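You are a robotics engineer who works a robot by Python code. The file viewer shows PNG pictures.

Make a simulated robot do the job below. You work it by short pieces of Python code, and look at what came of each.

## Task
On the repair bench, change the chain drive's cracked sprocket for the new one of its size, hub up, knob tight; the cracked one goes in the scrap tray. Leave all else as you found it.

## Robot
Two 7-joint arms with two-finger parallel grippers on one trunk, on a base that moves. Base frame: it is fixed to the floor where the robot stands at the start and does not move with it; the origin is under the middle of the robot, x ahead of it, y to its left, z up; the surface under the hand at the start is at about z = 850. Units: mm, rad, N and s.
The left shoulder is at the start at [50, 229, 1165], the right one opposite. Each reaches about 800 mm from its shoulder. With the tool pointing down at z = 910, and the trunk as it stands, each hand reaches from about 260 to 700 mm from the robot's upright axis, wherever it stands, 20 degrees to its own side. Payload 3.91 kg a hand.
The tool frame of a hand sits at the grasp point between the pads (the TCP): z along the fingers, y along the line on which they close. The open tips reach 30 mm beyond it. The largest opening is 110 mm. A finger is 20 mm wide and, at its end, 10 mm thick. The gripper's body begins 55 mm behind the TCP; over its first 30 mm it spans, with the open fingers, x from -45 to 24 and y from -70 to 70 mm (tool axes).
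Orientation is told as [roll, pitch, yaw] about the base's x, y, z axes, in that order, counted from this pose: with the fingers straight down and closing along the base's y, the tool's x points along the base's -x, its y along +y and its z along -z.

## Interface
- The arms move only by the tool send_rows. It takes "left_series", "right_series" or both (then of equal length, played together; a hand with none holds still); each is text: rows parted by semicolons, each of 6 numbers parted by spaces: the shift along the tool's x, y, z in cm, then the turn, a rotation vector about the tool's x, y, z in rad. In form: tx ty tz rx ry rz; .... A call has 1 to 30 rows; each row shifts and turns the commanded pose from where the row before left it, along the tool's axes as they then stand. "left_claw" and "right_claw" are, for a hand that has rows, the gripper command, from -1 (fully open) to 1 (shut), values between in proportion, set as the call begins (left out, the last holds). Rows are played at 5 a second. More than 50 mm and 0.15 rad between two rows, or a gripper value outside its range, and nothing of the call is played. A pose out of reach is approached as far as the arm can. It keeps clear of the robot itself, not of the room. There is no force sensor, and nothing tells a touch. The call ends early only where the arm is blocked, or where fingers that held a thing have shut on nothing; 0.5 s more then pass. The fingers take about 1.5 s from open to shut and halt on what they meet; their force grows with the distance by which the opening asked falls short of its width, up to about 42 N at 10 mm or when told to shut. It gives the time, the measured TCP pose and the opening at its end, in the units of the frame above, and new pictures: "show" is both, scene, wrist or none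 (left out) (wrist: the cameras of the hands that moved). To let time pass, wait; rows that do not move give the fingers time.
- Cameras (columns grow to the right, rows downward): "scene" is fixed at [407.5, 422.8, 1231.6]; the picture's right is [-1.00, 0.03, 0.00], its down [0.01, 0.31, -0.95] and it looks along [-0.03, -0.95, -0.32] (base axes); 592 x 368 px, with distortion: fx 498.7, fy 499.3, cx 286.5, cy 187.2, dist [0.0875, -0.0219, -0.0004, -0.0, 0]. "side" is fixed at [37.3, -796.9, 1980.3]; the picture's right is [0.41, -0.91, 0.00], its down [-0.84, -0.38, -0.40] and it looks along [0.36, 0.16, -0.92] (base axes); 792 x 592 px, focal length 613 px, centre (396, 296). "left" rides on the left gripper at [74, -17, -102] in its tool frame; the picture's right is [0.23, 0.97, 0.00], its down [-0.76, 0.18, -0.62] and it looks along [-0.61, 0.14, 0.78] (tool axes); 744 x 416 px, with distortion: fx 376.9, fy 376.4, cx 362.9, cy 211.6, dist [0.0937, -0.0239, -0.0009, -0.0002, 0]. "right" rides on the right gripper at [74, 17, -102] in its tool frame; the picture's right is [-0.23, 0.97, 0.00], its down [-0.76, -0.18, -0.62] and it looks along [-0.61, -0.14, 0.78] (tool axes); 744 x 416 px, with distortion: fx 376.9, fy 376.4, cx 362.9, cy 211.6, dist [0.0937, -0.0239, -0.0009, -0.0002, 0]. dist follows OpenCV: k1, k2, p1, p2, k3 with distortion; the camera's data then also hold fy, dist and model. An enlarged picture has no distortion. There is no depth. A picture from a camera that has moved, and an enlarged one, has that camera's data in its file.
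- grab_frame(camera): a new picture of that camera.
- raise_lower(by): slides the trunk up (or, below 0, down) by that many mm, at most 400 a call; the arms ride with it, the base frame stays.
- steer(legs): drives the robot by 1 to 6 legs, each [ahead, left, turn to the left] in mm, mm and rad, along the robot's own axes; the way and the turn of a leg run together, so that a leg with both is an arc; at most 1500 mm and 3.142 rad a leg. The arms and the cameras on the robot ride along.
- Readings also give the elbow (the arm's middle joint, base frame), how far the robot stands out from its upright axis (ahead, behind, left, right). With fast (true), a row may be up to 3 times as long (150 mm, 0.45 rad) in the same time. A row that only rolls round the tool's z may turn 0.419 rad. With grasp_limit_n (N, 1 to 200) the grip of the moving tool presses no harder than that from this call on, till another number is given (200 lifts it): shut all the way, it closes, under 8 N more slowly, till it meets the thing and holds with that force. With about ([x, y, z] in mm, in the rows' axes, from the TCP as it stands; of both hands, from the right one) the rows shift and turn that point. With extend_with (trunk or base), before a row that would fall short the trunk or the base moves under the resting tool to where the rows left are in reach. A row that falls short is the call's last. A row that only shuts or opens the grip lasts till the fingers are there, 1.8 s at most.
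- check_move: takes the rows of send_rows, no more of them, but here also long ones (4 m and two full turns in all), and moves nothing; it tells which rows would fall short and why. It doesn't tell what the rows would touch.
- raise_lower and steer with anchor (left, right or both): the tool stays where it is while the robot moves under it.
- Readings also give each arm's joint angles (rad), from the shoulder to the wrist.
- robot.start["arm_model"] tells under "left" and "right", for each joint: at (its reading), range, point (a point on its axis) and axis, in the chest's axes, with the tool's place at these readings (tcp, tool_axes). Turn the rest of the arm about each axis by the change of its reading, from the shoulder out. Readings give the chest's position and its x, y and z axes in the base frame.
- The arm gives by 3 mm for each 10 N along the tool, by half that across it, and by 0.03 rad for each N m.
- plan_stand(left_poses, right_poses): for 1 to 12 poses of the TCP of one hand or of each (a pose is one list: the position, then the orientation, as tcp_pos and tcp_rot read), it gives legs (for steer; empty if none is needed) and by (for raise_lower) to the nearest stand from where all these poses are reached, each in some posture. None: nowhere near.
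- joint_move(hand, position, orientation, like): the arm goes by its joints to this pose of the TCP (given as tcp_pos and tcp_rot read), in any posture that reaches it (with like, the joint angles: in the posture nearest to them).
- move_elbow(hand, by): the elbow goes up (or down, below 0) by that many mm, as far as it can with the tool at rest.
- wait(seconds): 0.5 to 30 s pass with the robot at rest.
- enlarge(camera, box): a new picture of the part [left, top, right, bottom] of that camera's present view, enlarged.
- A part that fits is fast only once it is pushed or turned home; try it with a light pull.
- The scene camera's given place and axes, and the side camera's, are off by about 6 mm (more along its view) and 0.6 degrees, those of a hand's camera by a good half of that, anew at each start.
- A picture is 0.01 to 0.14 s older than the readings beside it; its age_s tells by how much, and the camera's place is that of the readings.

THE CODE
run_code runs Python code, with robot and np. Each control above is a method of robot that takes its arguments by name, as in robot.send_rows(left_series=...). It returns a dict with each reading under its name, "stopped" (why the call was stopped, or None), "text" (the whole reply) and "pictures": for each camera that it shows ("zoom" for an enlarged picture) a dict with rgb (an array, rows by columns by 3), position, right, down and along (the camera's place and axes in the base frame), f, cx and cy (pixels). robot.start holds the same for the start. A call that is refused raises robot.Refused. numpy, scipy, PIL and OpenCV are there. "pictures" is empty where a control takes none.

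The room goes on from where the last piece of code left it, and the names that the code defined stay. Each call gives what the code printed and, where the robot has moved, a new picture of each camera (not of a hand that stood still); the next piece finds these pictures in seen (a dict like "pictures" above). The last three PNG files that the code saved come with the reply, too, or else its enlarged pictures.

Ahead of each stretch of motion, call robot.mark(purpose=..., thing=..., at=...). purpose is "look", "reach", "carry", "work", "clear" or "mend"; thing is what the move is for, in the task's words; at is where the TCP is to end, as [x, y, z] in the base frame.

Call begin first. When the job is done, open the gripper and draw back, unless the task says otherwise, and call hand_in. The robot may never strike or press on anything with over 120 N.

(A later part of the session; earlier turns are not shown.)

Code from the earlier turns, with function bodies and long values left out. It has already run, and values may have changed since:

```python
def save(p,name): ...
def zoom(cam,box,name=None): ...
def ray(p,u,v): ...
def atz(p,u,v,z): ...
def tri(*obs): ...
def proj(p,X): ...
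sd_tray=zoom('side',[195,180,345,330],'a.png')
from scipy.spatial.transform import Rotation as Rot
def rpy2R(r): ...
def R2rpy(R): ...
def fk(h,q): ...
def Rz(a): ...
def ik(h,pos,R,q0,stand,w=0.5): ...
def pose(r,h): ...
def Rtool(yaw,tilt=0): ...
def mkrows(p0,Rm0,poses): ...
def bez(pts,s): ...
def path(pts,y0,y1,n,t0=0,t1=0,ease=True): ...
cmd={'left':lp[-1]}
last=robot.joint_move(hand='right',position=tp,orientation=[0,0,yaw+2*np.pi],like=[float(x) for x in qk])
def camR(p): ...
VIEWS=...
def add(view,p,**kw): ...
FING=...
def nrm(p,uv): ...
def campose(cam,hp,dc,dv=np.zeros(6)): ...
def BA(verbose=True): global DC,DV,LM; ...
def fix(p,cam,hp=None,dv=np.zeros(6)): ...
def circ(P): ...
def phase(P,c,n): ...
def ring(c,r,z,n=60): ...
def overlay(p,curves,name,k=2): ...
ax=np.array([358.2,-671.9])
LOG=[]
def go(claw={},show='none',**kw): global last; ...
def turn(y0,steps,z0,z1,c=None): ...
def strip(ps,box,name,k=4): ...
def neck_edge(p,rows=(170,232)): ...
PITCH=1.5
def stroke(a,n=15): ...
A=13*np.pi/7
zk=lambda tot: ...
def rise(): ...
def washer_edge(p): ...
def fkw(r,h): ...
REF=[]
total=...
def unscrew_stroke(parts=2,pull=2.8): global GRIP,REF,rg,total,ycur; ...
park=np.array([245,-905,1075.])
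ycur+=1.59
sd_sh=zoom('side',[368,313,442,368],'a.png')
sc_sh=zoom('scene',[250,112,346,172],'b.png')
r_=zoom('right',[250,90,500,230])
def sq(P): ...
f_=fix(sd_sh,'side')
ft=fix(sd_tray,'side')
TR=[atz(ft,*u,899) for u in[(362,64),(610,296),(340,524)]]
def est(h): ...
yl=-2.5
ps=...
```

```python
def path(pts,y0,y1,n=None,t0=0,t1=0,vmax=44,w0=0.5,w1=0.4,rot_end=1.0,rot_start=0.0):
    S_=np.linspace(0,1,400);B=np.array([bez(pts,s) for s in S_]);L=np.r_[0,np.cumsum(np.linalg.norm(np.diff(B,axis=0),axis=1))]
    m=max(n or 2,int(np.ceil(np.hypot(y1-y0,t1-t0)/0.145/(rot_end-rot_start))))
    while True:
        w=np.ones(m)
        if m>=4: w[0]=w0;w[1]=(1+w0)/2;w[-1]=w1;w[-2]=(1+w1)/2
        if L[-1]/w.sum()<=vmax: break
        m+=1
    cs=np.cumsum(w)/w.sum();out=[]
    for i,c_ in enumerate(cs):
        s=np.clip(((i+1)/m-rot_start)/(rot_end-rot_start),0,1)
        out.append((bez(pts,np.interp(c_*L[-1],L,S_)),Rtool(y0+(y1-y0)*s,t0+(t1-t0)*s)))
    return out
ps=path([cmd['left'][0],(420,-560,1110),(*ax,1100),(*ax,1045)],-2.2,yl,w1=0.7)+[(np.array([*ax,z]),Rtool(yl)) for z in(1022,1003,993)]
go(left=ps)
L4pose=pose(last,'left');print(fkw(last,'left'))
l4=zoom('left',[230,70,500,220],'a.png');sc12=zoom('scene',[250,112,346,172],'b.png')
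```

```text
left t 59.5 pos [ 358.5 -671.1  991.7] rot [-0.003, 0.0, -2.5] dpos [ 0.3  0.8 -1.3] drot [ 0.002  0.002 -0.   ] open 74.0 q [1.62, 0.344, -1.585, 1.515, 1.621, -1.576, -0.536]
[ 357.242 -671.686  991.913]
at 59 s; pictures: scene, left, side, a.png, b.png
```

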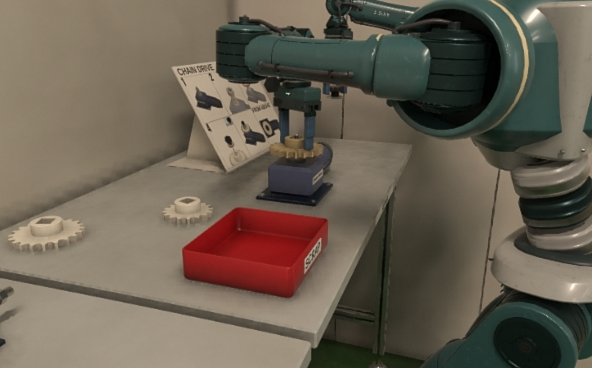

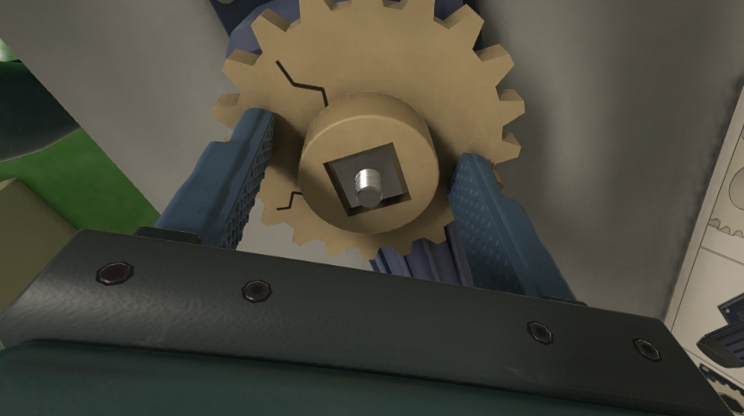

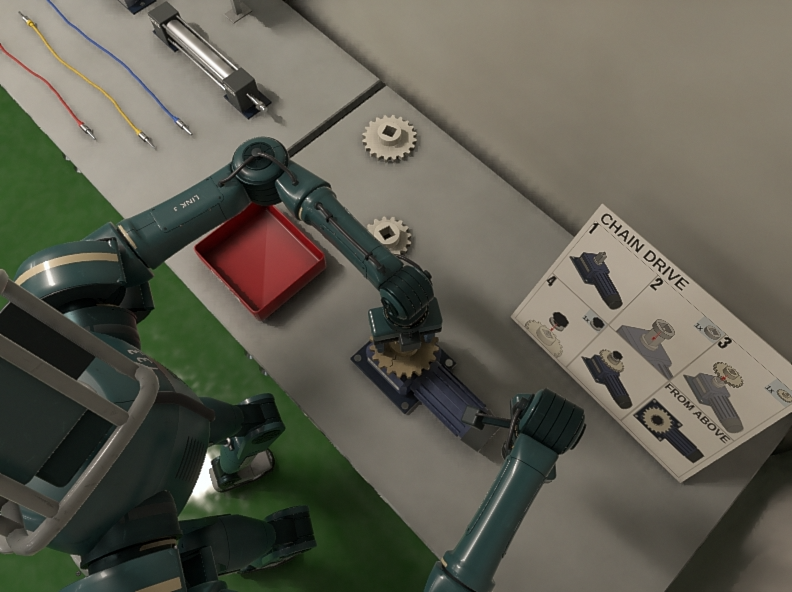

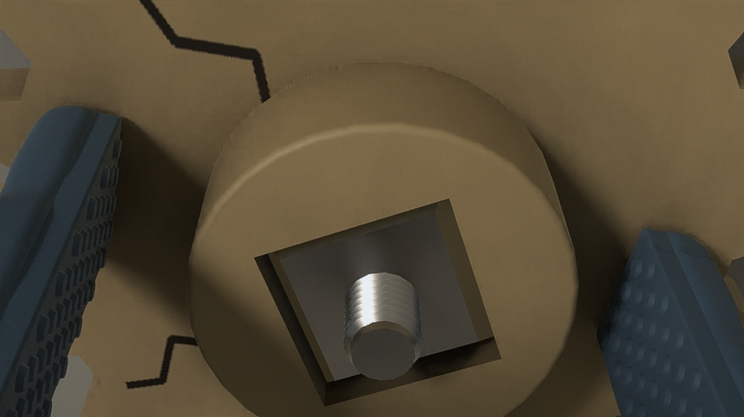

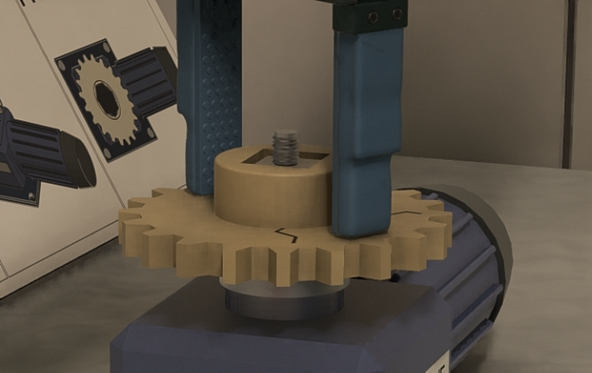

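```python
VIEWS['L4']=('left',(est('left'),L4pose[1]))
add('side',sd_sh,o1=(391,178),o2=(503,286),o3=(389,393),o4=(276,283))
add('L4',l4,o1=(450,198),o2=(501,358),o3=(325,406),o4=(253,257),c1a=(176,42),c1b=(256,54),c2=(126,386),c2a=(163,381),c2b=(170,341))
FING+= [('left',l4,1,-37,(122,118)),('left',l4,1,37,(643,227)),('left',l4,-1,37,(596,332))]
BA()
f_=fix(l4,'left',VIEWS['L4'][1])
b_=sq([atz(f_,*u,LM['o1'][2]) for u in[(450,198),(501,358),(325,406),(253,257)]]);print(b_)
off=b_[0]-est('left');print('hub relative to TCP',off)
```

```text
chi2 42.679554460067514 dof 92 finger [ 0.871  0.456 -0.501]
right [-0.395  0.79  -4.698  0.005 -0.003 -0.002]
left [-2.151  0.244 -1.959  0.004  0.004  0.001]
side [-1.137  3.565  3.176 -0.003  0.005 -0.003]
scene [-0.747  1.321  2.967 -0.003 -0.002 -0.004]
bA [ 325.624 -591.894  860.146] [0.541 0.584 1.35 ]
bB [ 279.771 -710.717  859.949] [0.616 0.624 1.499]
bC [ 387.157 -752.78   867.551] [3.139 0.683 8.971]
bD [ 436.012 -634.348  859.928] [0.585 1.232 1.64 ]
c1 [ 356.711 -623.951  960.699] [0.5   0.495 1.248]
c1a [ 355.611 -633.054  960.315] [0.439 0.438 1.235]
c1b [ 362.293 -640.865  960.169] [0.435 0.441 1.239]
c2 [ 308.365 -667.004  960.475] [0.466 0.44  1.191]
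c2a [ 313.373 -670.124  960.178] [0.464 0.441 1.198]
c2b [ 320.513 -665.303  960.782] [0.459 0.438 1.196]
c2c [ 325.561 -670.117  959.489] [0.683 0.487 1.825]
knob [ 357.291 -672.249 1009.014] [0.665 0.573 1.387]
n1 [ 829.279 -420.488  881.213] [1.553 1.598 2.283]
n2 [ 828.974 -445.976  881.107] [1.539 1.555 2.279]
n3 [ 803.326 -445.572  881.13 ] [1.45  1.509 2.205]
n4 [ 803.511 -419.986  881.357] [1.464 1.554 2.209]
o1 [ 374.382 -664.88   979.674] [0.423 0.462 1.21 ]
o2 [ 365.018 -688.726  979.737] [0.434 0.484 1.186]
o3 [ 341.047 -679.51   979.787] [0.446 0.465 1.173]
o4 [ 350.285 -655.379  979.866] [0.434 0.444 1.179]
s1 [ 601.684 -530.875  880.602] [0.707 0.865 1.626]
s2 [ 586.812 -552.063  880.864] [0.665 0.837 1.564]
s3 [ 565.687 -537.363  881.051] [0.634 0.809 1.526]
s4 [ 580.611 -516.196  880.656] [0.672 0.836 1.588]
(array([ 357.425, -672.643,  979.674]), array([25.706, 25.715, 25.924, 26.052]), -21.12)
hub relative to TCP [ -0.236  -1.152 -12.168]
at 59 s; pictures: none, as the robot has not moved
```

```python
g=cmd['left'][0]+np.array([-0.2,-1.0,0.5])
go(left=[(g,Rtool(yl))]*3,claw={'left':0})
if last['left_opening']>54: go(left=[(g,Rtool(yl))])
l5=zoom('left',[230,70,500,220])
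assert 45<last['left_opening']<54
robot.mark(purpose='carry',thing='cracked sprocket',at=[430,-327,897])
go(left=[(g+np.array([0,0,d]),Rtool(yl)) for d in(3,9,17,27,38,50,60)])
L6pose=pose(last,'left');print(fkw(last,'left'))
l6=zoom('left',[230,70,500,220],'a.png');sc13=zoom('scene',[250,112,346,172],'b.png')
```

```text
left t 60.6 pos [ 357.5 -671.3  992.6] rot [-0.003, 0.0, -2.5] dpos [-0.5  1.6 -0.9] drot [ 0.002  0.002 -0.   ] open 50.5 q [1.62, 0.337, -1.583, 1.508, 1.621, -1.578, -0.538]
left t 62.4 pos [ 358.5 -671.  1052.9] rot [-0.005, 0.0, -2.5] dpos [ 0.5  1.9 -0.6] drot [ 0.004  0.003 -0.   ] open 50.5 q [1.721, 0.326, -1.532, 1.473, 1.709, -1.67, -0.55]
[ 356.702 -674.08  1053.271]
at 62 s; pictures: scene, left, side, a.png, b.png
```

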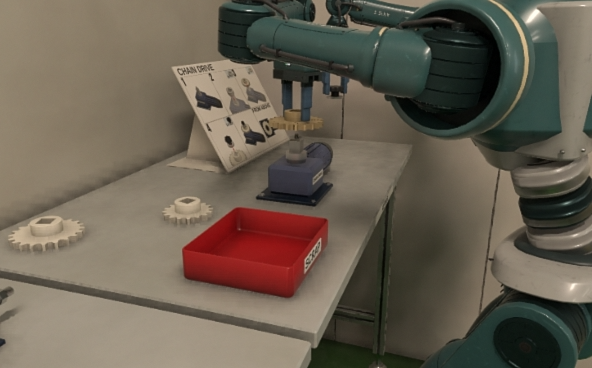

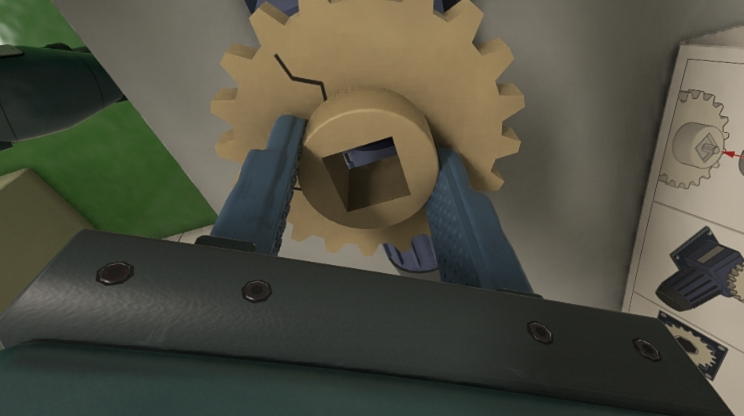

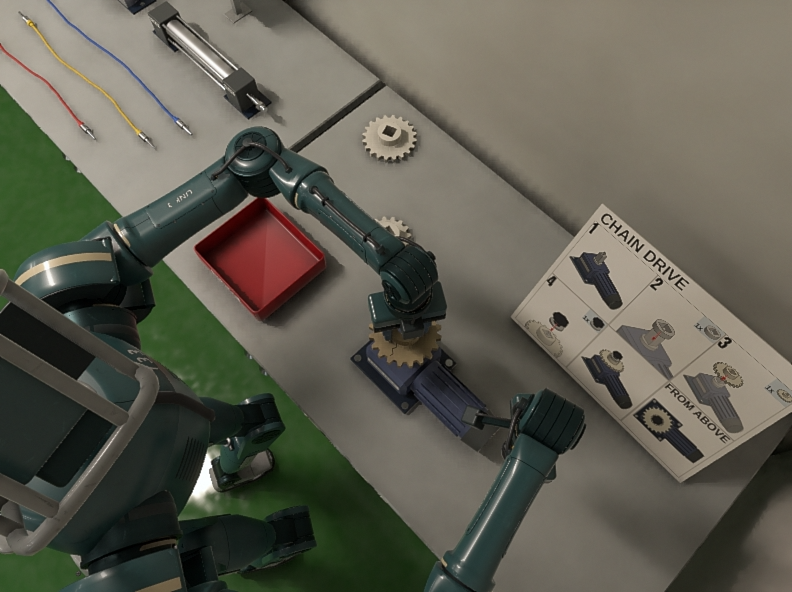

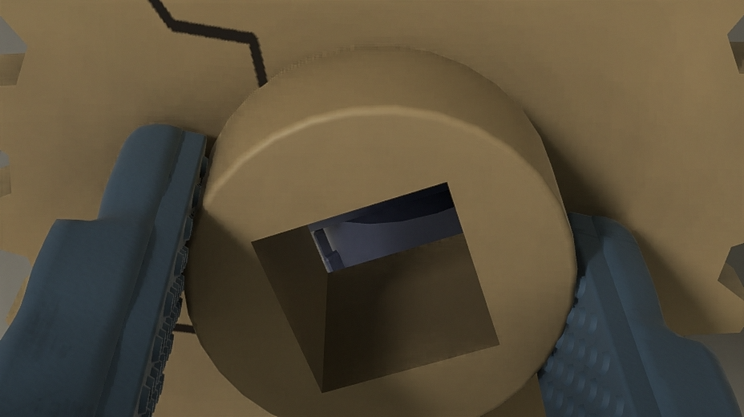

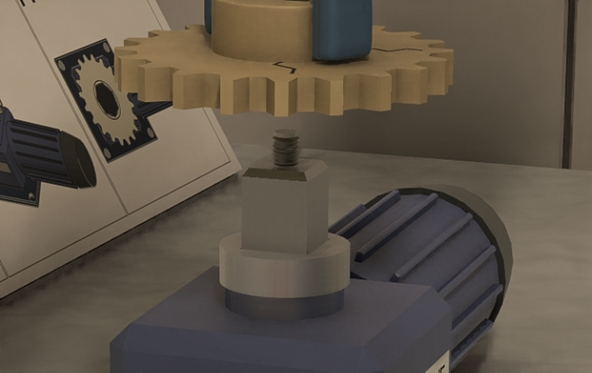

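```python
tc=np.array([431.,-328.])
y2=-2.75
ps=path([cmd['left'][0],(410,-540,1065),(*tc,1060),(*tc,960)],yl,y2,w1=0.7)+[(np.array([*tc,z]),Rtool(y2)) for z in(935,915,903,898)]
c=robot.check_move(left_series=mkrows(*cmd['left'],ps));print(c['text'])
assert 'fall short' not in c['text'] or 'none' in c['text'].lower() or 'no row' in c['text'].lower()
go(left=ps);print(fkw(last,'left'),last['left_elbow'])
l7=zoom('left',[230,70,500,220],'a.png');p=zoom('side',[185,180,345,330],'b.png')
sd_shaft=zoom('side',[368,313,442,368],'c.png');sc_shaft=zoom('scene',[250,112,346,172])
```

```text
every row is in reach
left t 65.8 pos [ 432.4 -327.1  897.2] rot [-0.002, -0.004, -2.751] dpos [ 1.4  0.9 -0.8] drot [ 0.     0.004 -0.001] open 50.5 q [1.347, 1.548, -1.66, 2.335, 1.351, -1.353, -1.145]
[ 431.432 -327.758  897.514] [423.3, -32.7, 1156.0]
at 66 s; pictures: scene, left, side, a.png, b.png, c.png
```

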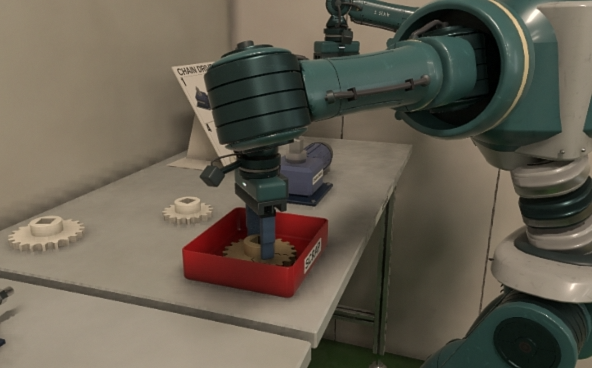

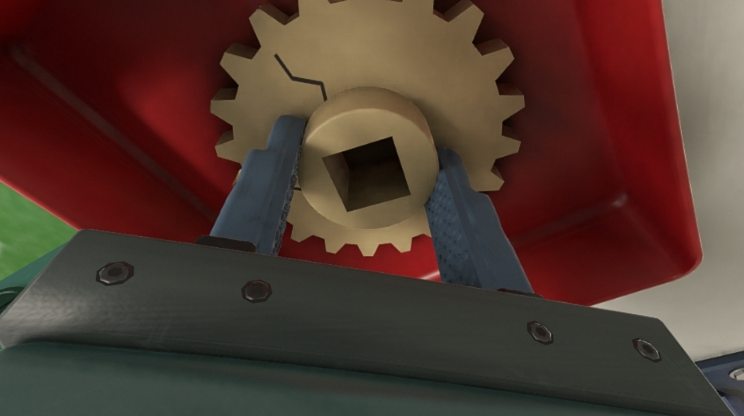

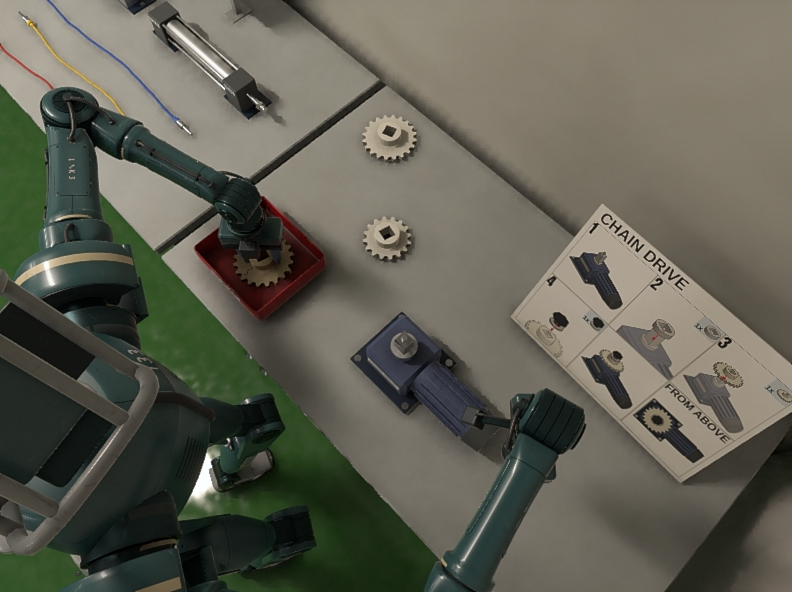

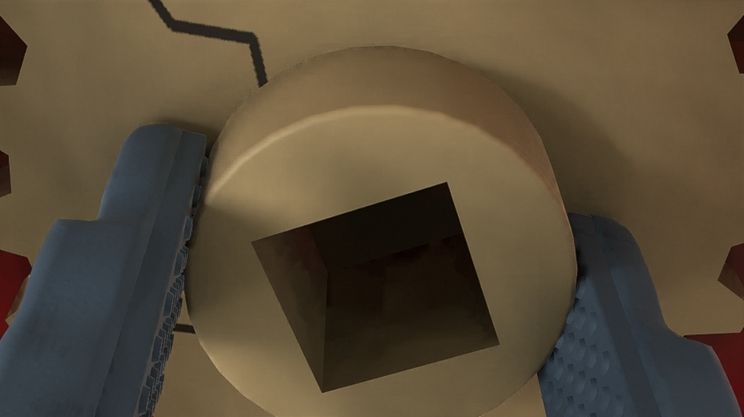

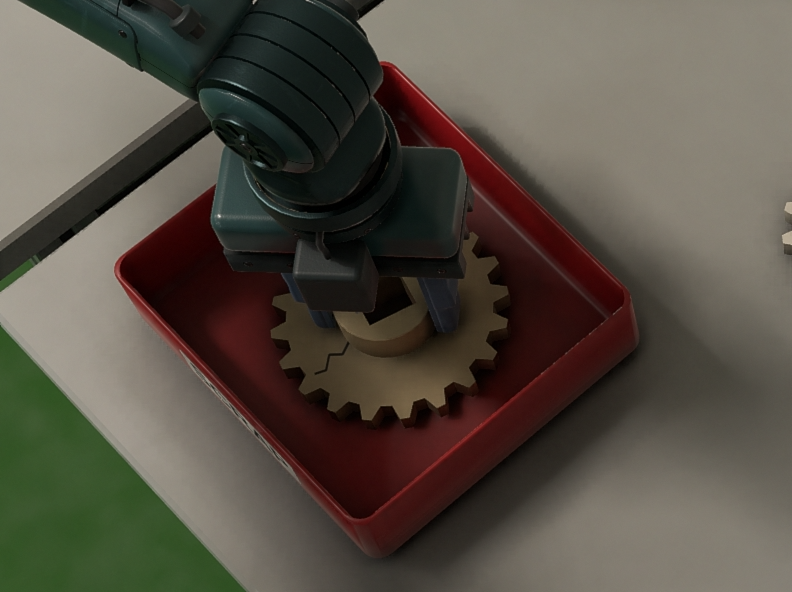

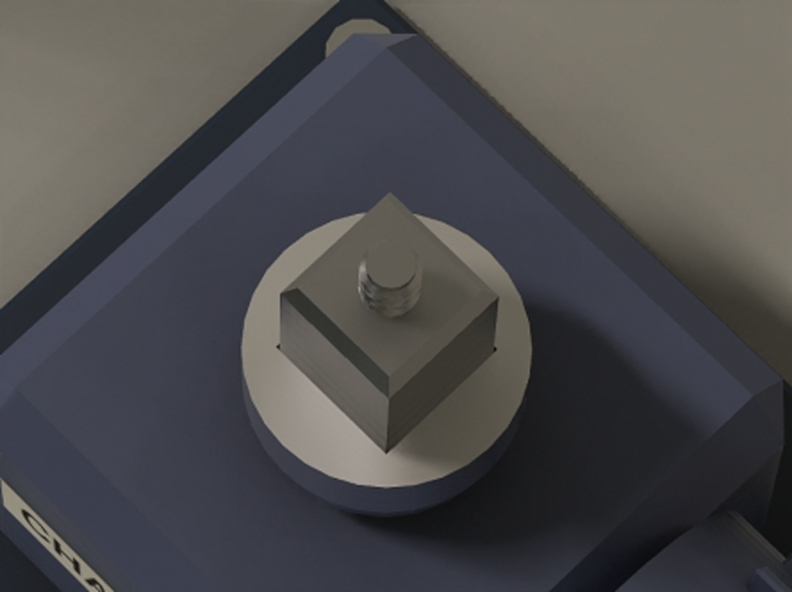

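```python
TILT=0.436; yn=-np.pi-np.radians(0.76)
hov=np.array([806.,-433,935])
up=[cmd['left']]+[(np.array([*tc,z]),Rtool(y2)) for z in(910,932,958)]
ps=up+path([up[-1][0],(440,-330,1020),(700,-410,1010),hov],y2,yn,t0=0,t1=TILT,w0=0.8,rot_start=0.15)
c=robot.check_move(left_series=mkrows(*cmd['left'],ps));print(c['text'])
assert 'every row' in c['text']
robot.mark(purpose='clear',thing='cracked sprocket',at=[431,-328,958])
go(left=ps[:1],claw={'left':70})
robot.mark(purpose='reach',thing='new sprocket',at=[808,-433,895])
go(left=ps[1:]);print(fkw(last,'left'),last['left_elbow'])
L8pose=(est('left'),pose(last,'left')[1])
l8=zoom('left',[220,20,520,240],'a.png');sc14=zoom('scene',[0,170,130,260],'b.png');p=zoom('side',[185,180,345,330],'c.png')
```

```text
every row is in reach
left t 66.6 pos [ 432.5 -327.2  897.1] rot [-0.002, -0.004, -2.751] dpos [ 1.5  0.8 -0.9] drot [ 0.     0.004 -0.001] open 69.6 q [1.347, 1.546, -1.66, 2.335, 1.351, -1.353, -1.145]
left t 69.9 pos [ 807.5 -431.7  933.6] rot [-0.003, 0.437, 3.123] dpos [ 1.5  1.3 -1.4] drot [ 0.003 -0.001 -0.004] open 69.6 q [1.47, 0.82, -1.599, 0.771, 1.278, -1.136, -2.327]
[ 806.845 -433.339  934.666] [490.6, -245.1, 1140.5]
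at 70 s; pictures: scene, left, side, a.png, b.png, c.png
```

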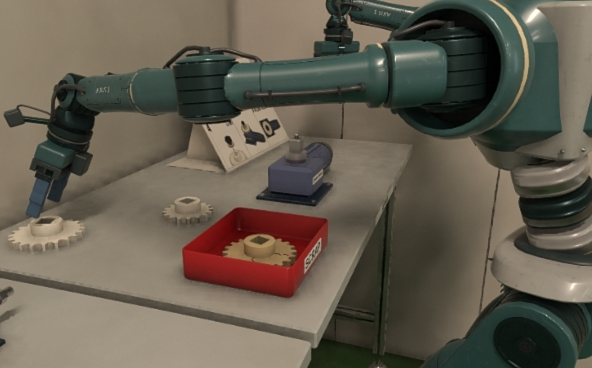

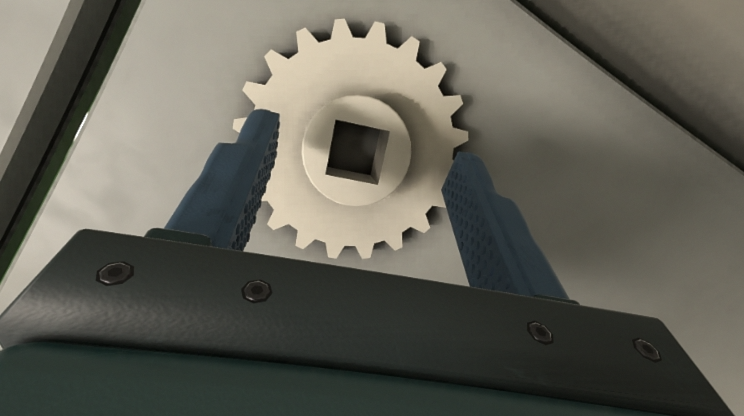

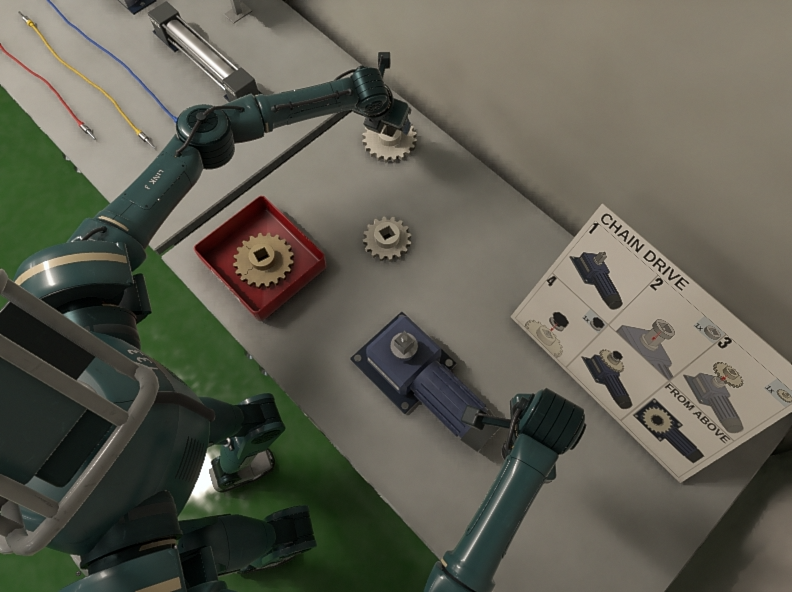

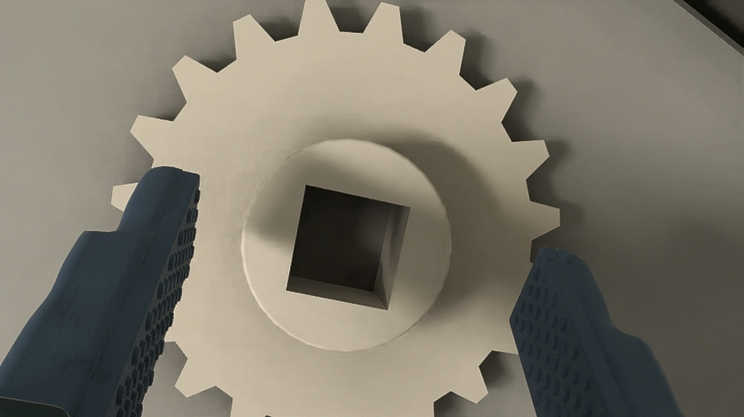

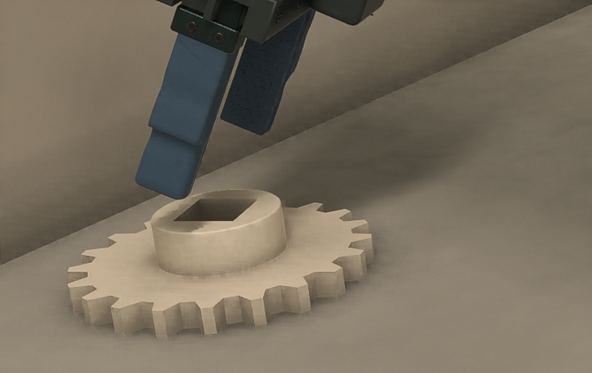

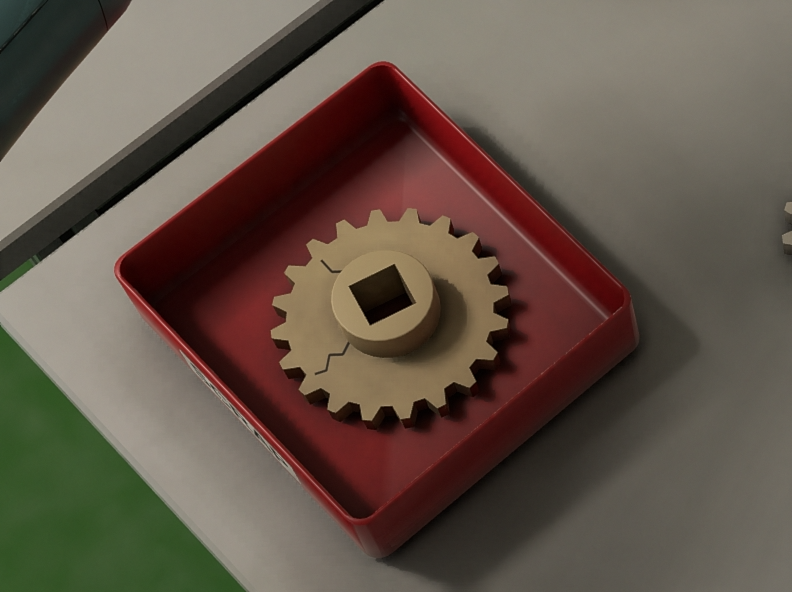

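```python
VIEWS['L8']=('left',L8pose)
uv=[(306,185),(410,207),(388,310),(286,290)]
add('L8',l8,**{'n%d'%(i+1):u for i,u in enumerate(uv)})
BA()
zh=np.mean([LM['n%d'%i][2] for i in(1,2,3,4)])
f_=fix(l8,'left',L8pose)
b_=sq([atz(f_,*u,zh) for u in uv]);print(b_,DV['L8'])
print('rel',b_[0]-L8pose[0])
```

```text
chi2 45.062987707825314 dof 100 finger [ 0.972  0.3   -0.49 ]
right [-0.398  0.895 -4.96   0.005 -0.002 -0.002]
left [-2.168  0.504 -2.237  0.005  0.004  0.001]
side [-0.633  4.013  0.977 -0.002  0.004 -0.004]
scene [-0.671  1.962 -0.824 -0.003 -0.002 -0.005]
bA [ 325.685 -591.708  859.806] [0.528 0.556 1.294]
bB [ 279.693 -710.715  859.737] [0.598 0.624 1.472]
bC [ 387.502 -752.85   866.87 ] [3.08  0.667 8.875]
bD [ 436.246 -634.353  859.506] [0.554 1.169 1.526]
c1 [ 356.8   -623.854  960.651] [0.494 0.477 1.224]
c1a [ 355.661 -632.98   960.32 ] [0.436 0.423 1.217]
c1b [ 362.364 -640.807  960.162] [0.431 0.427 1.218]
c2 [ 308.356 -666.979  960.492] [0.464 0.434 1.177]
c2a [ 313.371 -670.103  960.188] [0.462 0.434 1.183]
c2b [ 320.518 -665.277  960.795] [0.457 0.431 1.181]
c2c [ 325.581 -670.095  959.478] [0.683 0.48  1.814]
knob [ 357.363 -672.246 1009.107] [0.662 0.564 1.371]
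n1 [ 830.819 -419.267  880.55 ] [0.694 0.634 1.807]
n2 [ 830.491 -444.917  880.475] [0.689 0.649 1.803]
n3 [ 804.711 -444.566  880.553] [0.646 0.634 1.718]
n4 [ 805.053 -418.781  880.644] [0.653 0.625 1.721]
o1 [ 374.469 -664.853  979.777] [0.417 0.435 1.193]
o2 [ 365.093 -688.743  979.819] [0.428 0.462 1.173]
o3 [ 341.076 -679.521  979.842] [0.444 0.455 1.162]
o4 [ 350.325 -655.344  979.935] [0.433 0.429 1.166]
s1 [ 602.001 -530.447  880.976] [0.574 0.492 1.452]
s2 [ 587.146 -551.666  881.16 ] [0.556 0.483 1.424]
s3 [ 566.    -536.955  881.334] [0.528 0.482 1.399]
s4 [ 580.911 -515.757  881.018] [0.544 0.492 1.428]
(array([ 818.027, -431.755,  880.555]), array([25.746, 25.847, 25.968, 25.695]), -0.93) [-0.247 -0.127 -0.03  -0.     0.     0.   ]
rel [ 10.964   1.037 -53.755]
at 70 s; pictures: none, as the robot has not moved
```

```python
p0=cmd['left'][0].copy();g=p0+np.array([3,1,-39.2])
ps=[(p0+np.array([2,0.7,-12]),Rtool(yn,TILT)),(p0+np.array([3,1,-26]),Rtool(yn,TILT)),(p0+np.array([3,1,-35]),Rtool(yn,TILT)),(g,Rtool(yn,TILT))]
robot.mark(purpose='reach',thing='new sprocket',at=list(map(float,g)))
go(left=ps);print(fkw(last,'left'))
l9=zoom('left',[250,90,490,225]);L9pose=(est('left'),pose(last,'left')[1])
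go(left=[cmd['left']],claw={'left':0})
l10=zoom('left',[250,90,490,225],'b.png');L10pose=(est('left'),pose(last,'left')[1]);save(l9,'a.png')
l10w=zoom('left',[130,0,610,268])
p=zoom('scene',[0,185,110,260],'c.png')
```

```text
left t 71.0 pos [ 810.1 -432.2  894.7] rot [-0.002, 0.44, 3.126] dpos [ 1.1 -0.2 -1.1] drot [ 0.002 -0.004 -0.001] open 69.6 q [1.389, 0.782, -1.585, 0.696, 1.279, -1.058, -2.34]
[ 808.963 -431.909  894.78 ]
left t 72.3 pos [ 808.4 -432.2  893.4] rot [-0.002, 0.44, 3.126] dpos [-0.6 -0.2 -2.4] drot [ 0.002 -0.004 -0.001] open 50.5 q [1.389, 0.784, -1.583, 0.702, 1.278, -1.058, -2.337]
at 72 s; pictures: scene, left, side, b.png, a.png, c.png
```

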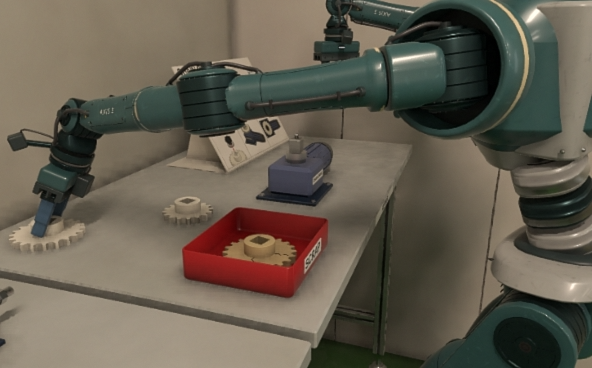

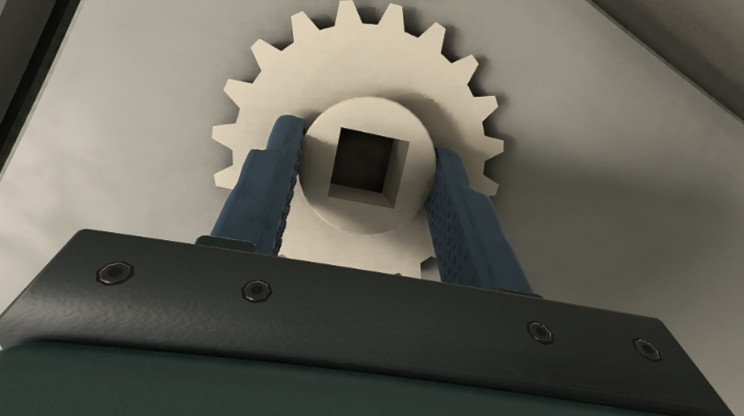

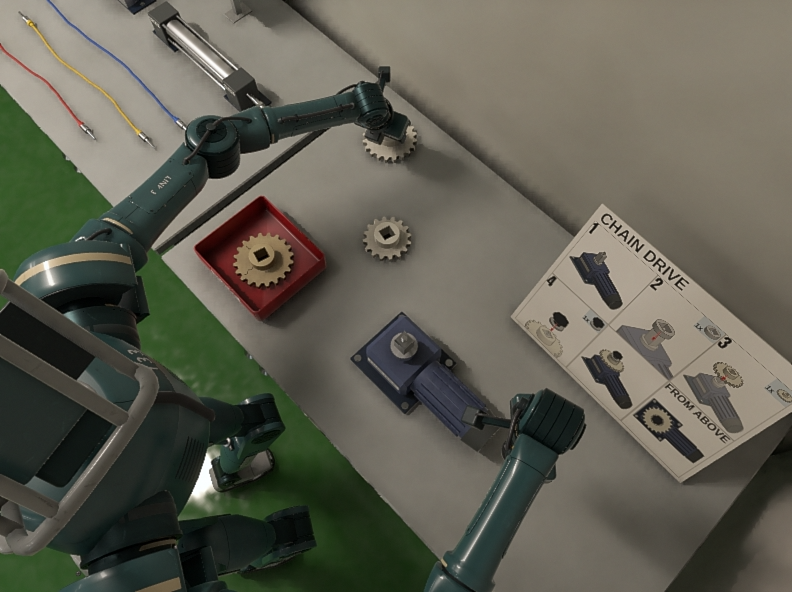

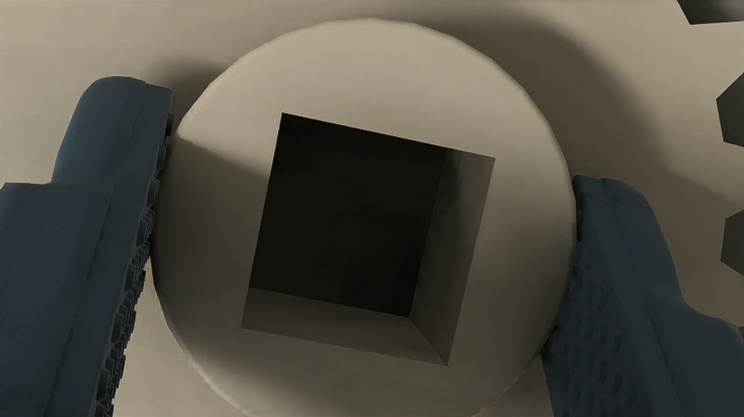

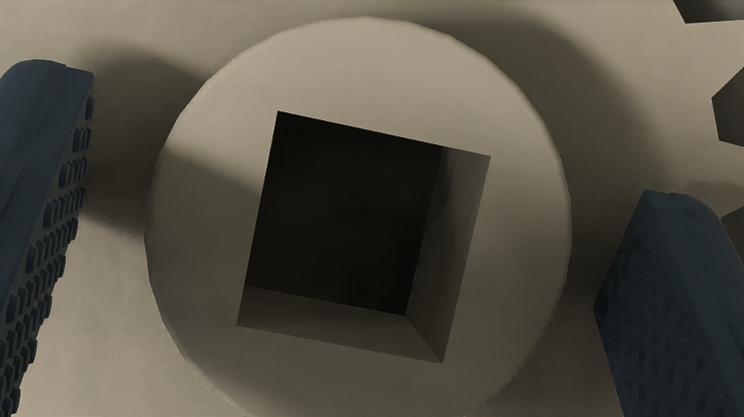

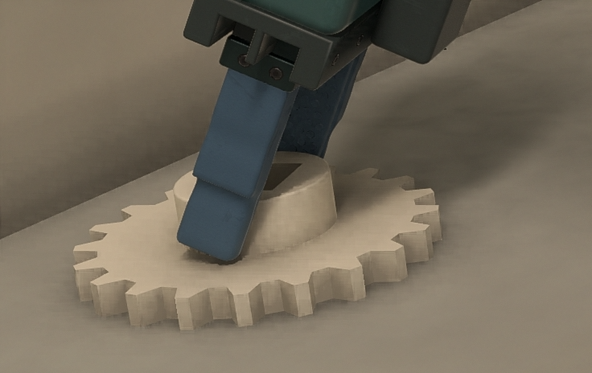

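```python
W=25.8
uv10=[(282,112),(496,157),(448,366),(241,327)]
f_=fix(l10,'left',L10pose)
b_=sq([atz(f_,*u,880.55) for u in uv10]);print(b_)
zz=f_['position'][2]-(f_['position'][2]-880.55)*W/b_[1].mean()
b_=sq([atz(f_,*u,zz) for u in uv10]);print(b_,'bottom corner',atz(f_,410,317,zz-31.5),atz(f_,448,366,zz))
Rs=Rz(np.radians(b_[2]));pt,Rt=L10pose
S_t=Rt.T@(b_[0]-pt);S_R=Rt.T@Rs;print(S_t)
SH=sq([LM['o%d'%i] for i in(1,2,3,4)]);print(SH)
f2=fix(sd_shaft,'side');print('shaft',sq([atz(f2,*u,975.5) for u in[(390,192),(499,297),(389,398),(280,294)]]))
yd=yn+np.radians(-21.2-b_[2])
Rd=Rtool(yd,TILT)
hov=np.array([357.7,-672.3,1027])-Rd@S_t;print(hov,yd)
p0=cmd['left'][0].copy()
up=[(p0+np.array(d),Rtool(yn,TILT)) for d in([0,0,6],[-1,0,20],[-6,-2,42])]
ps=up+path([up[-1][0],(780,-445,1050),(480,-600,1095),hov+np.array([5,3,45]),hov],yn,yd,t0=TILT,t1=TILT,w0=0.7,w1=0.3,vmax=42)
for p_,R_ in ps: print(p_+R_@S_t-np.array([0,0,31.5]),end=' ')
c=robot.check_move(left_series=mkrows(*cmd['left'],ps));print(c['text'])
assert 'every row' in c['text']
robot.mark(purpose='carry',thing='new sprocket',at=list(map(float,hov-np.array([0,0,47]))))
go(left=ps);print(fkw(last,'left'))
l11=zoom('left',[250,90,490,225],'a.png');L11pose=(est('left'),pose(last,'left')[1])
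sc15=zoom('scene',[250,112,346,172],'b.png')
```

```text
(array([ 817.054, -432.978,  880.55 ]), array([25.941, 25.989, 25.975, 25.845]), -0.82)
(array([ 817.13 , -432.877,  881.289]), array([25.803, 25.852, 25.837, 25.708]), -0.82) bottom corner [ 804.145 -445.593  849.789] [ 804.007 -445.623  881.289]
[ 2.284  0.043 15.738]
(array([ 357.741, -672.115,  979.843]), array([25.664, 25.727, 25.886, 25.95 ]), -21.22)
shaft (array([ 357.528, -672.288,  975.5  ]), array([25.042, 24.696, 24.76 , 24.976]), -21.17)
[ 349.586 -669.116 1040.301] -3.5105552574613945
[ 817.715 -432.159  856.999] [ 816.715 -432.159  870.999] [ 811.715 -434.159  892.999] [ 800.247 -440.091  918.986] [ 777.282 -451.995  943.187] [ 745.348 -468.577  964.392] [ 711.213 -486.347  980.733] [ 675.984 -504.717  993.807] [ 640.116 -523.446 1004.432] [ 603.831 -542.416 1013.048] [ 567.252 -561.563 1019.876] [ 530.459 -580.846 1024.976] [ 493.511 -600.237 1028.245] [ 456.474 -619.709 1029.34 ] [ 419.488 -639.201 1027.389] [ 383.172 -658.422 1019.753] [ 362.436 -669.564 1006.617] [ 357.7 -672.3  995.5] every row is in reach
left t 76.4 pos [ 349.8 -669.6 1039.9] rot [0.004, 0.436, 2.77] dpos [ 0.214 -0.484 -0.401] drot [-0.003  0.001 -0.004] open 50.5 q [1.707, 0.309, -1.576, 1.766, 1.286, -1.709, -1.29]
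[ 348.989 -669.907 1039.851]
at 76 s; pictures: scene, left, side, a.png, b.png
```

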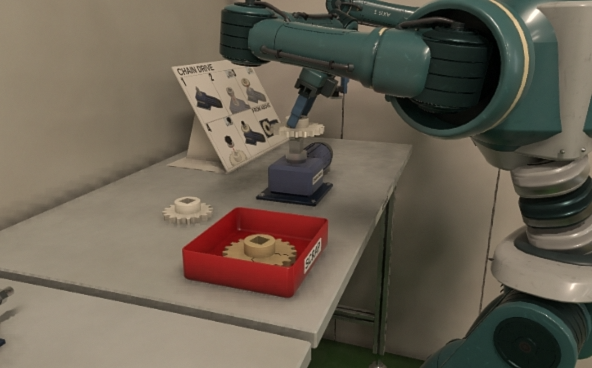

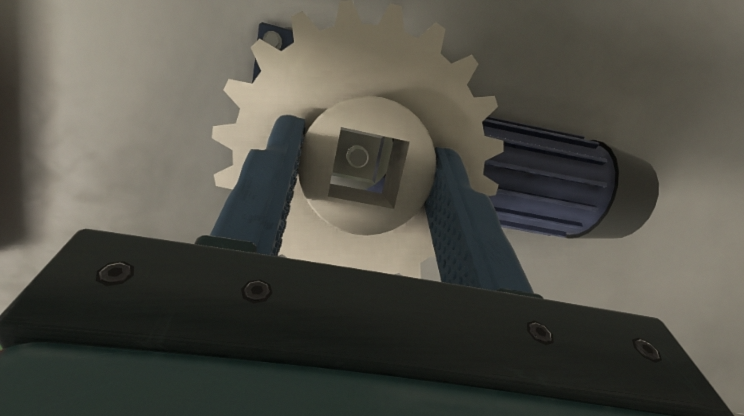

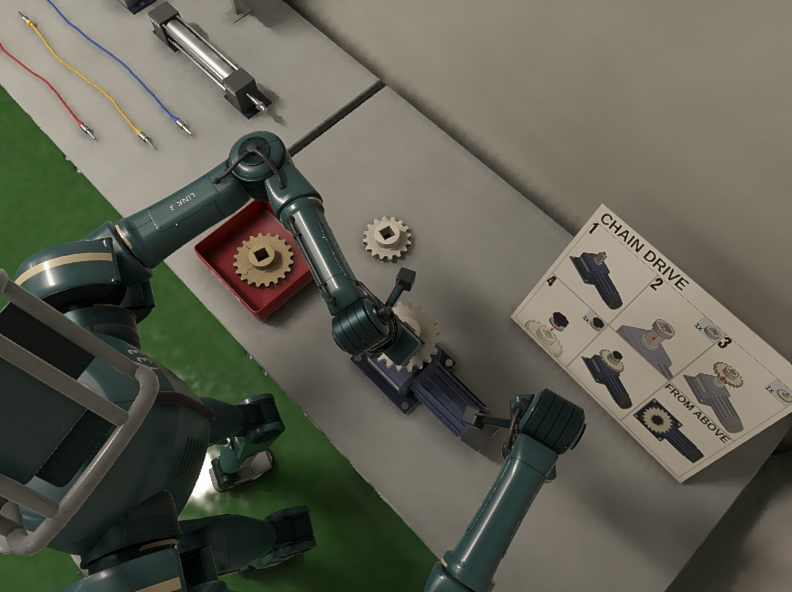

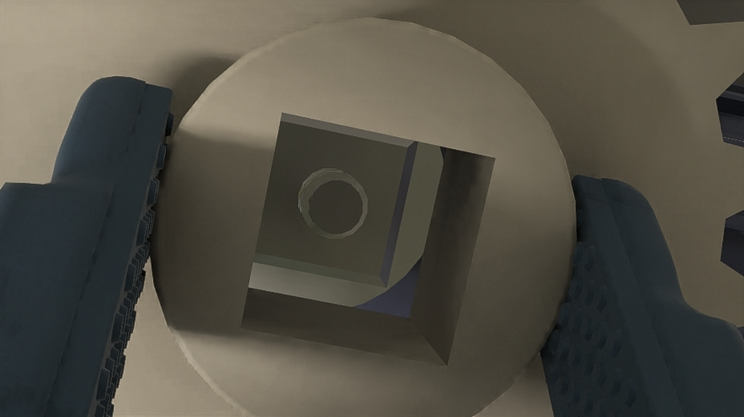

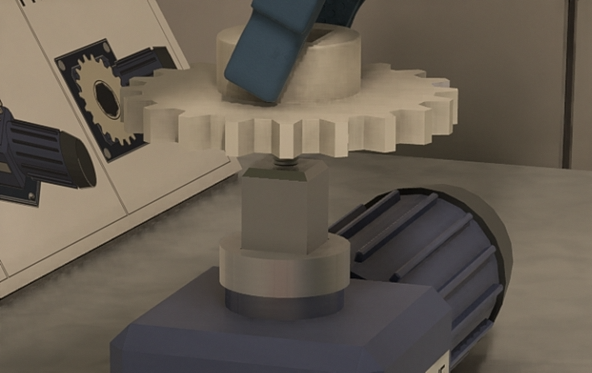

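```python
def square(c,w,z,ang,n=12):
    cs=np.array([[1,1],[1,-1],[-1,-1],[-1,1],[1,1]])*w/2;P=np.vstack([np.linspace(cs[i],cs[i+1],n) for i in range(4)])
    return np.c_[P,np.zeros(len(P))]@Rz(ang).T+np.array([c[0],c[1],z])
f_=fix(l11,'left',L11pose);pt,Rt=L11pose
cS=pt+Rt@S_t;aS=Rot.from_matrix(Rt@S_R).as_euler('xyz');print('hub top',cS,np.degrees(aS))
print('stud',tri((fix(sd_shaft,'side'),391,263),(fix(sc_sh,'scene'),286,132)))
print('stud seen',atz(f_,336,206,989),'corners',atz(f_,407,147,977.5),atz(f_,380,276,977.5),atz(f_,388,287,975.5))
a,b=atz(f_,407,147,977.5),atz(f_,380,276,977.5);print(np.linalg.norm(a-b),np.degrees(np.arctan2(*(a-b)[1::-1])))
a,b=atz(f_,254,262,975.5),atz(f_,388,287,975.5);print(np.degrees(np.arctan2(*(a-b)[1::-1]))-90)
overlay(f_,[square(cS,25,975.5,aS[2]),square(cS,21,977.5,aS[2]),ring(cS,4,989,30),square(cS,W,cS[2],aS[2])],'a.png')
```

```text
hub top [ 357.342 -673.068 1026.566] [ -0.311   0.229 -21.364]
stud (array([ 357.983, -672.032,  989.315]), [0.1, 0.1])
stud seen [ 357.999 -672.85   989.   ] corners [ 363.883 -686.42   977.5  ] [ 344.246 -678.879  977.5  ] [ 341.834 -680.1    975.5  ]
21.035642564750376 -21.007480770216038
-21.053630212046727
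at 76 s; pictures: a.png
```

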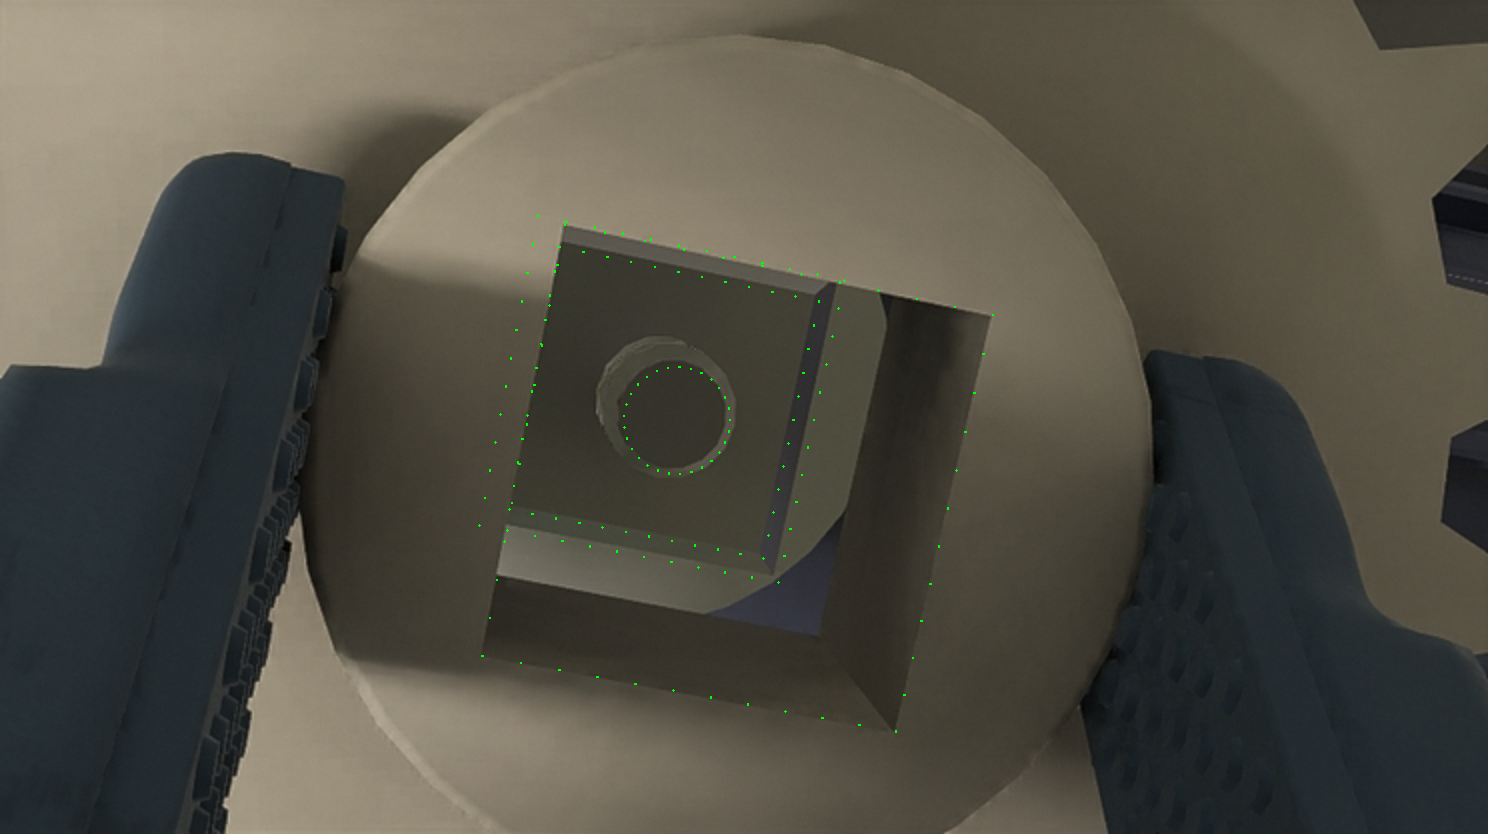

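```python
yd+=np.radians(0.28);Rd=Rtool(yd,TILT)
pa=cmd['left'][0]+np.array([0.8,0.25,0])
go(left=[(pa-np.array([0,0,d]),Rd) for d in(5,11,16,20,24,29)]);print(fkw(last,'left'))
l12=zoom('left',[250,90,490,225],'a.png');sc16=zoom('scene',[250,112,346,172],'b.png')
```

```text
left t 78.0 pos [ 351.3 -669.8 1009.2] rot [0.0, 0.435, 2.772] dpos [ 0.914 -0.934 -2.101] drot [ 0.     0.001 -0.006] open 50.5 q [1.656, 0.311, -1.613, 1.773, 1.232, -1.672, -1.272]
[ 350.138 -670.006 1009.905]
at 78 s; pictures: scene, left, side, a.png, b.png
```

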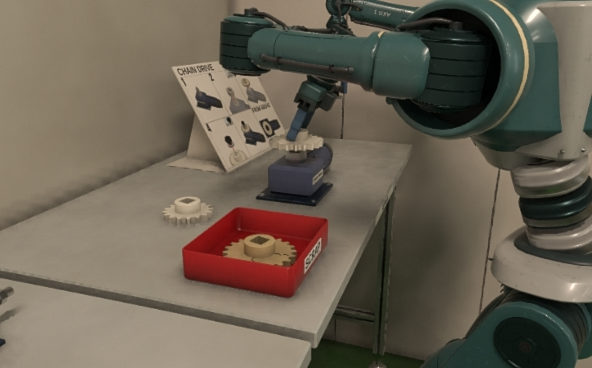

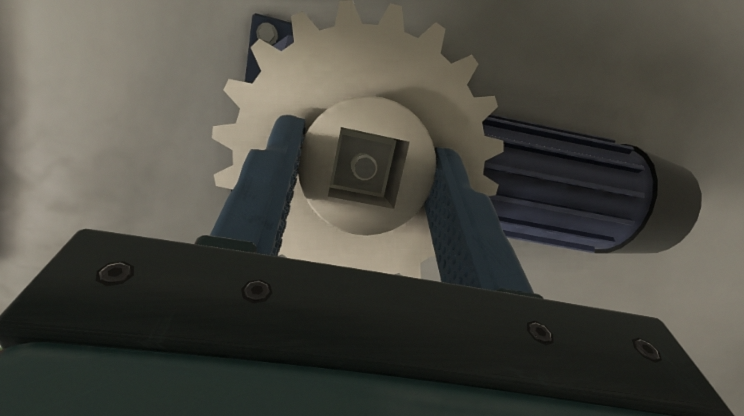

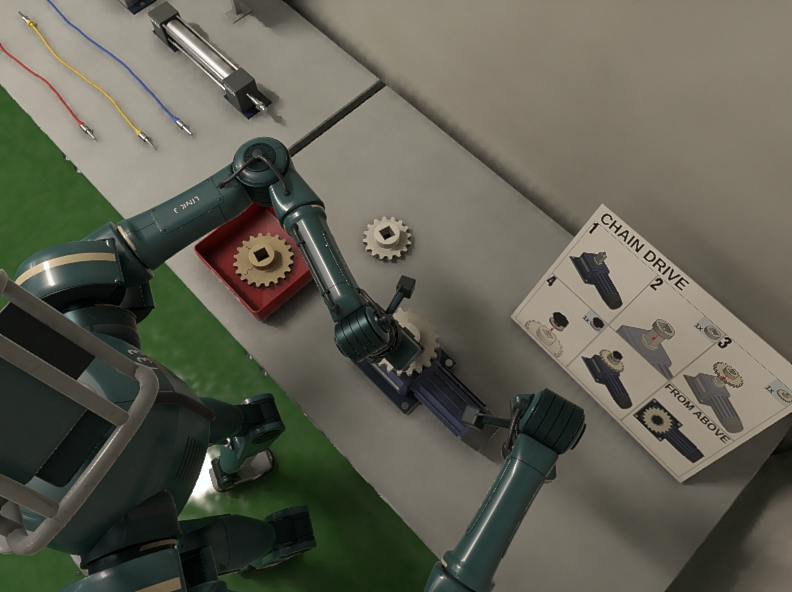

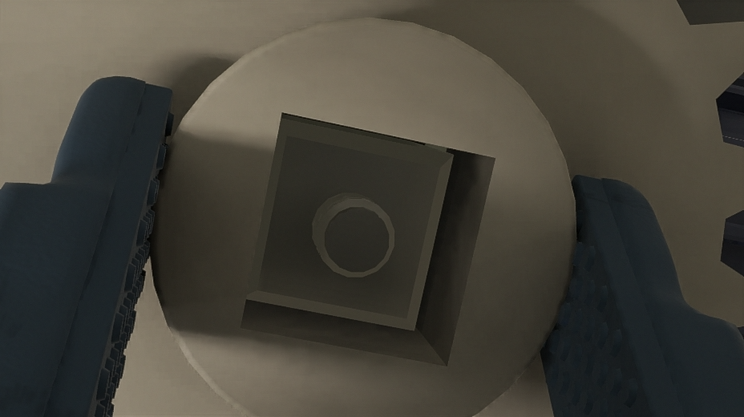

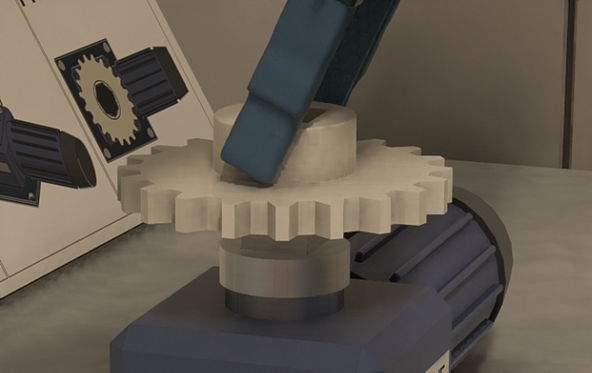

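```python
robot.mark(purpose='work',thing='new sprocket',at=list(map(float,pa-np.array([0,0,46]))))
go(left=[(pa-np.array([0,0,d]),Rd) for d in(34,40,44,47,48.5)]);print(fkw(last,'left'))
l13=zoom('left',[250,90,490,225],'a.png');sc17=zoom('scene',[250,112,346,172])
strip([sc_sh,sc17],(110,100,470,330),'b.png',2)
```

```text
left t 79.4 pos [ 349.9 -668.8  993.2] rot [0.0, 0.439, 2.774] dpos [-0.486  0.066  1.399] drot [-0.001 -0.003 -0.004] open 50.5 q [1.628, 0.307, -1.635, 1.773, 1.199, -1.653, -1.258]
[ 349.508 -670.152  993.535]
at 79 s; pictures: scene, left, side, a.png, b.png
```

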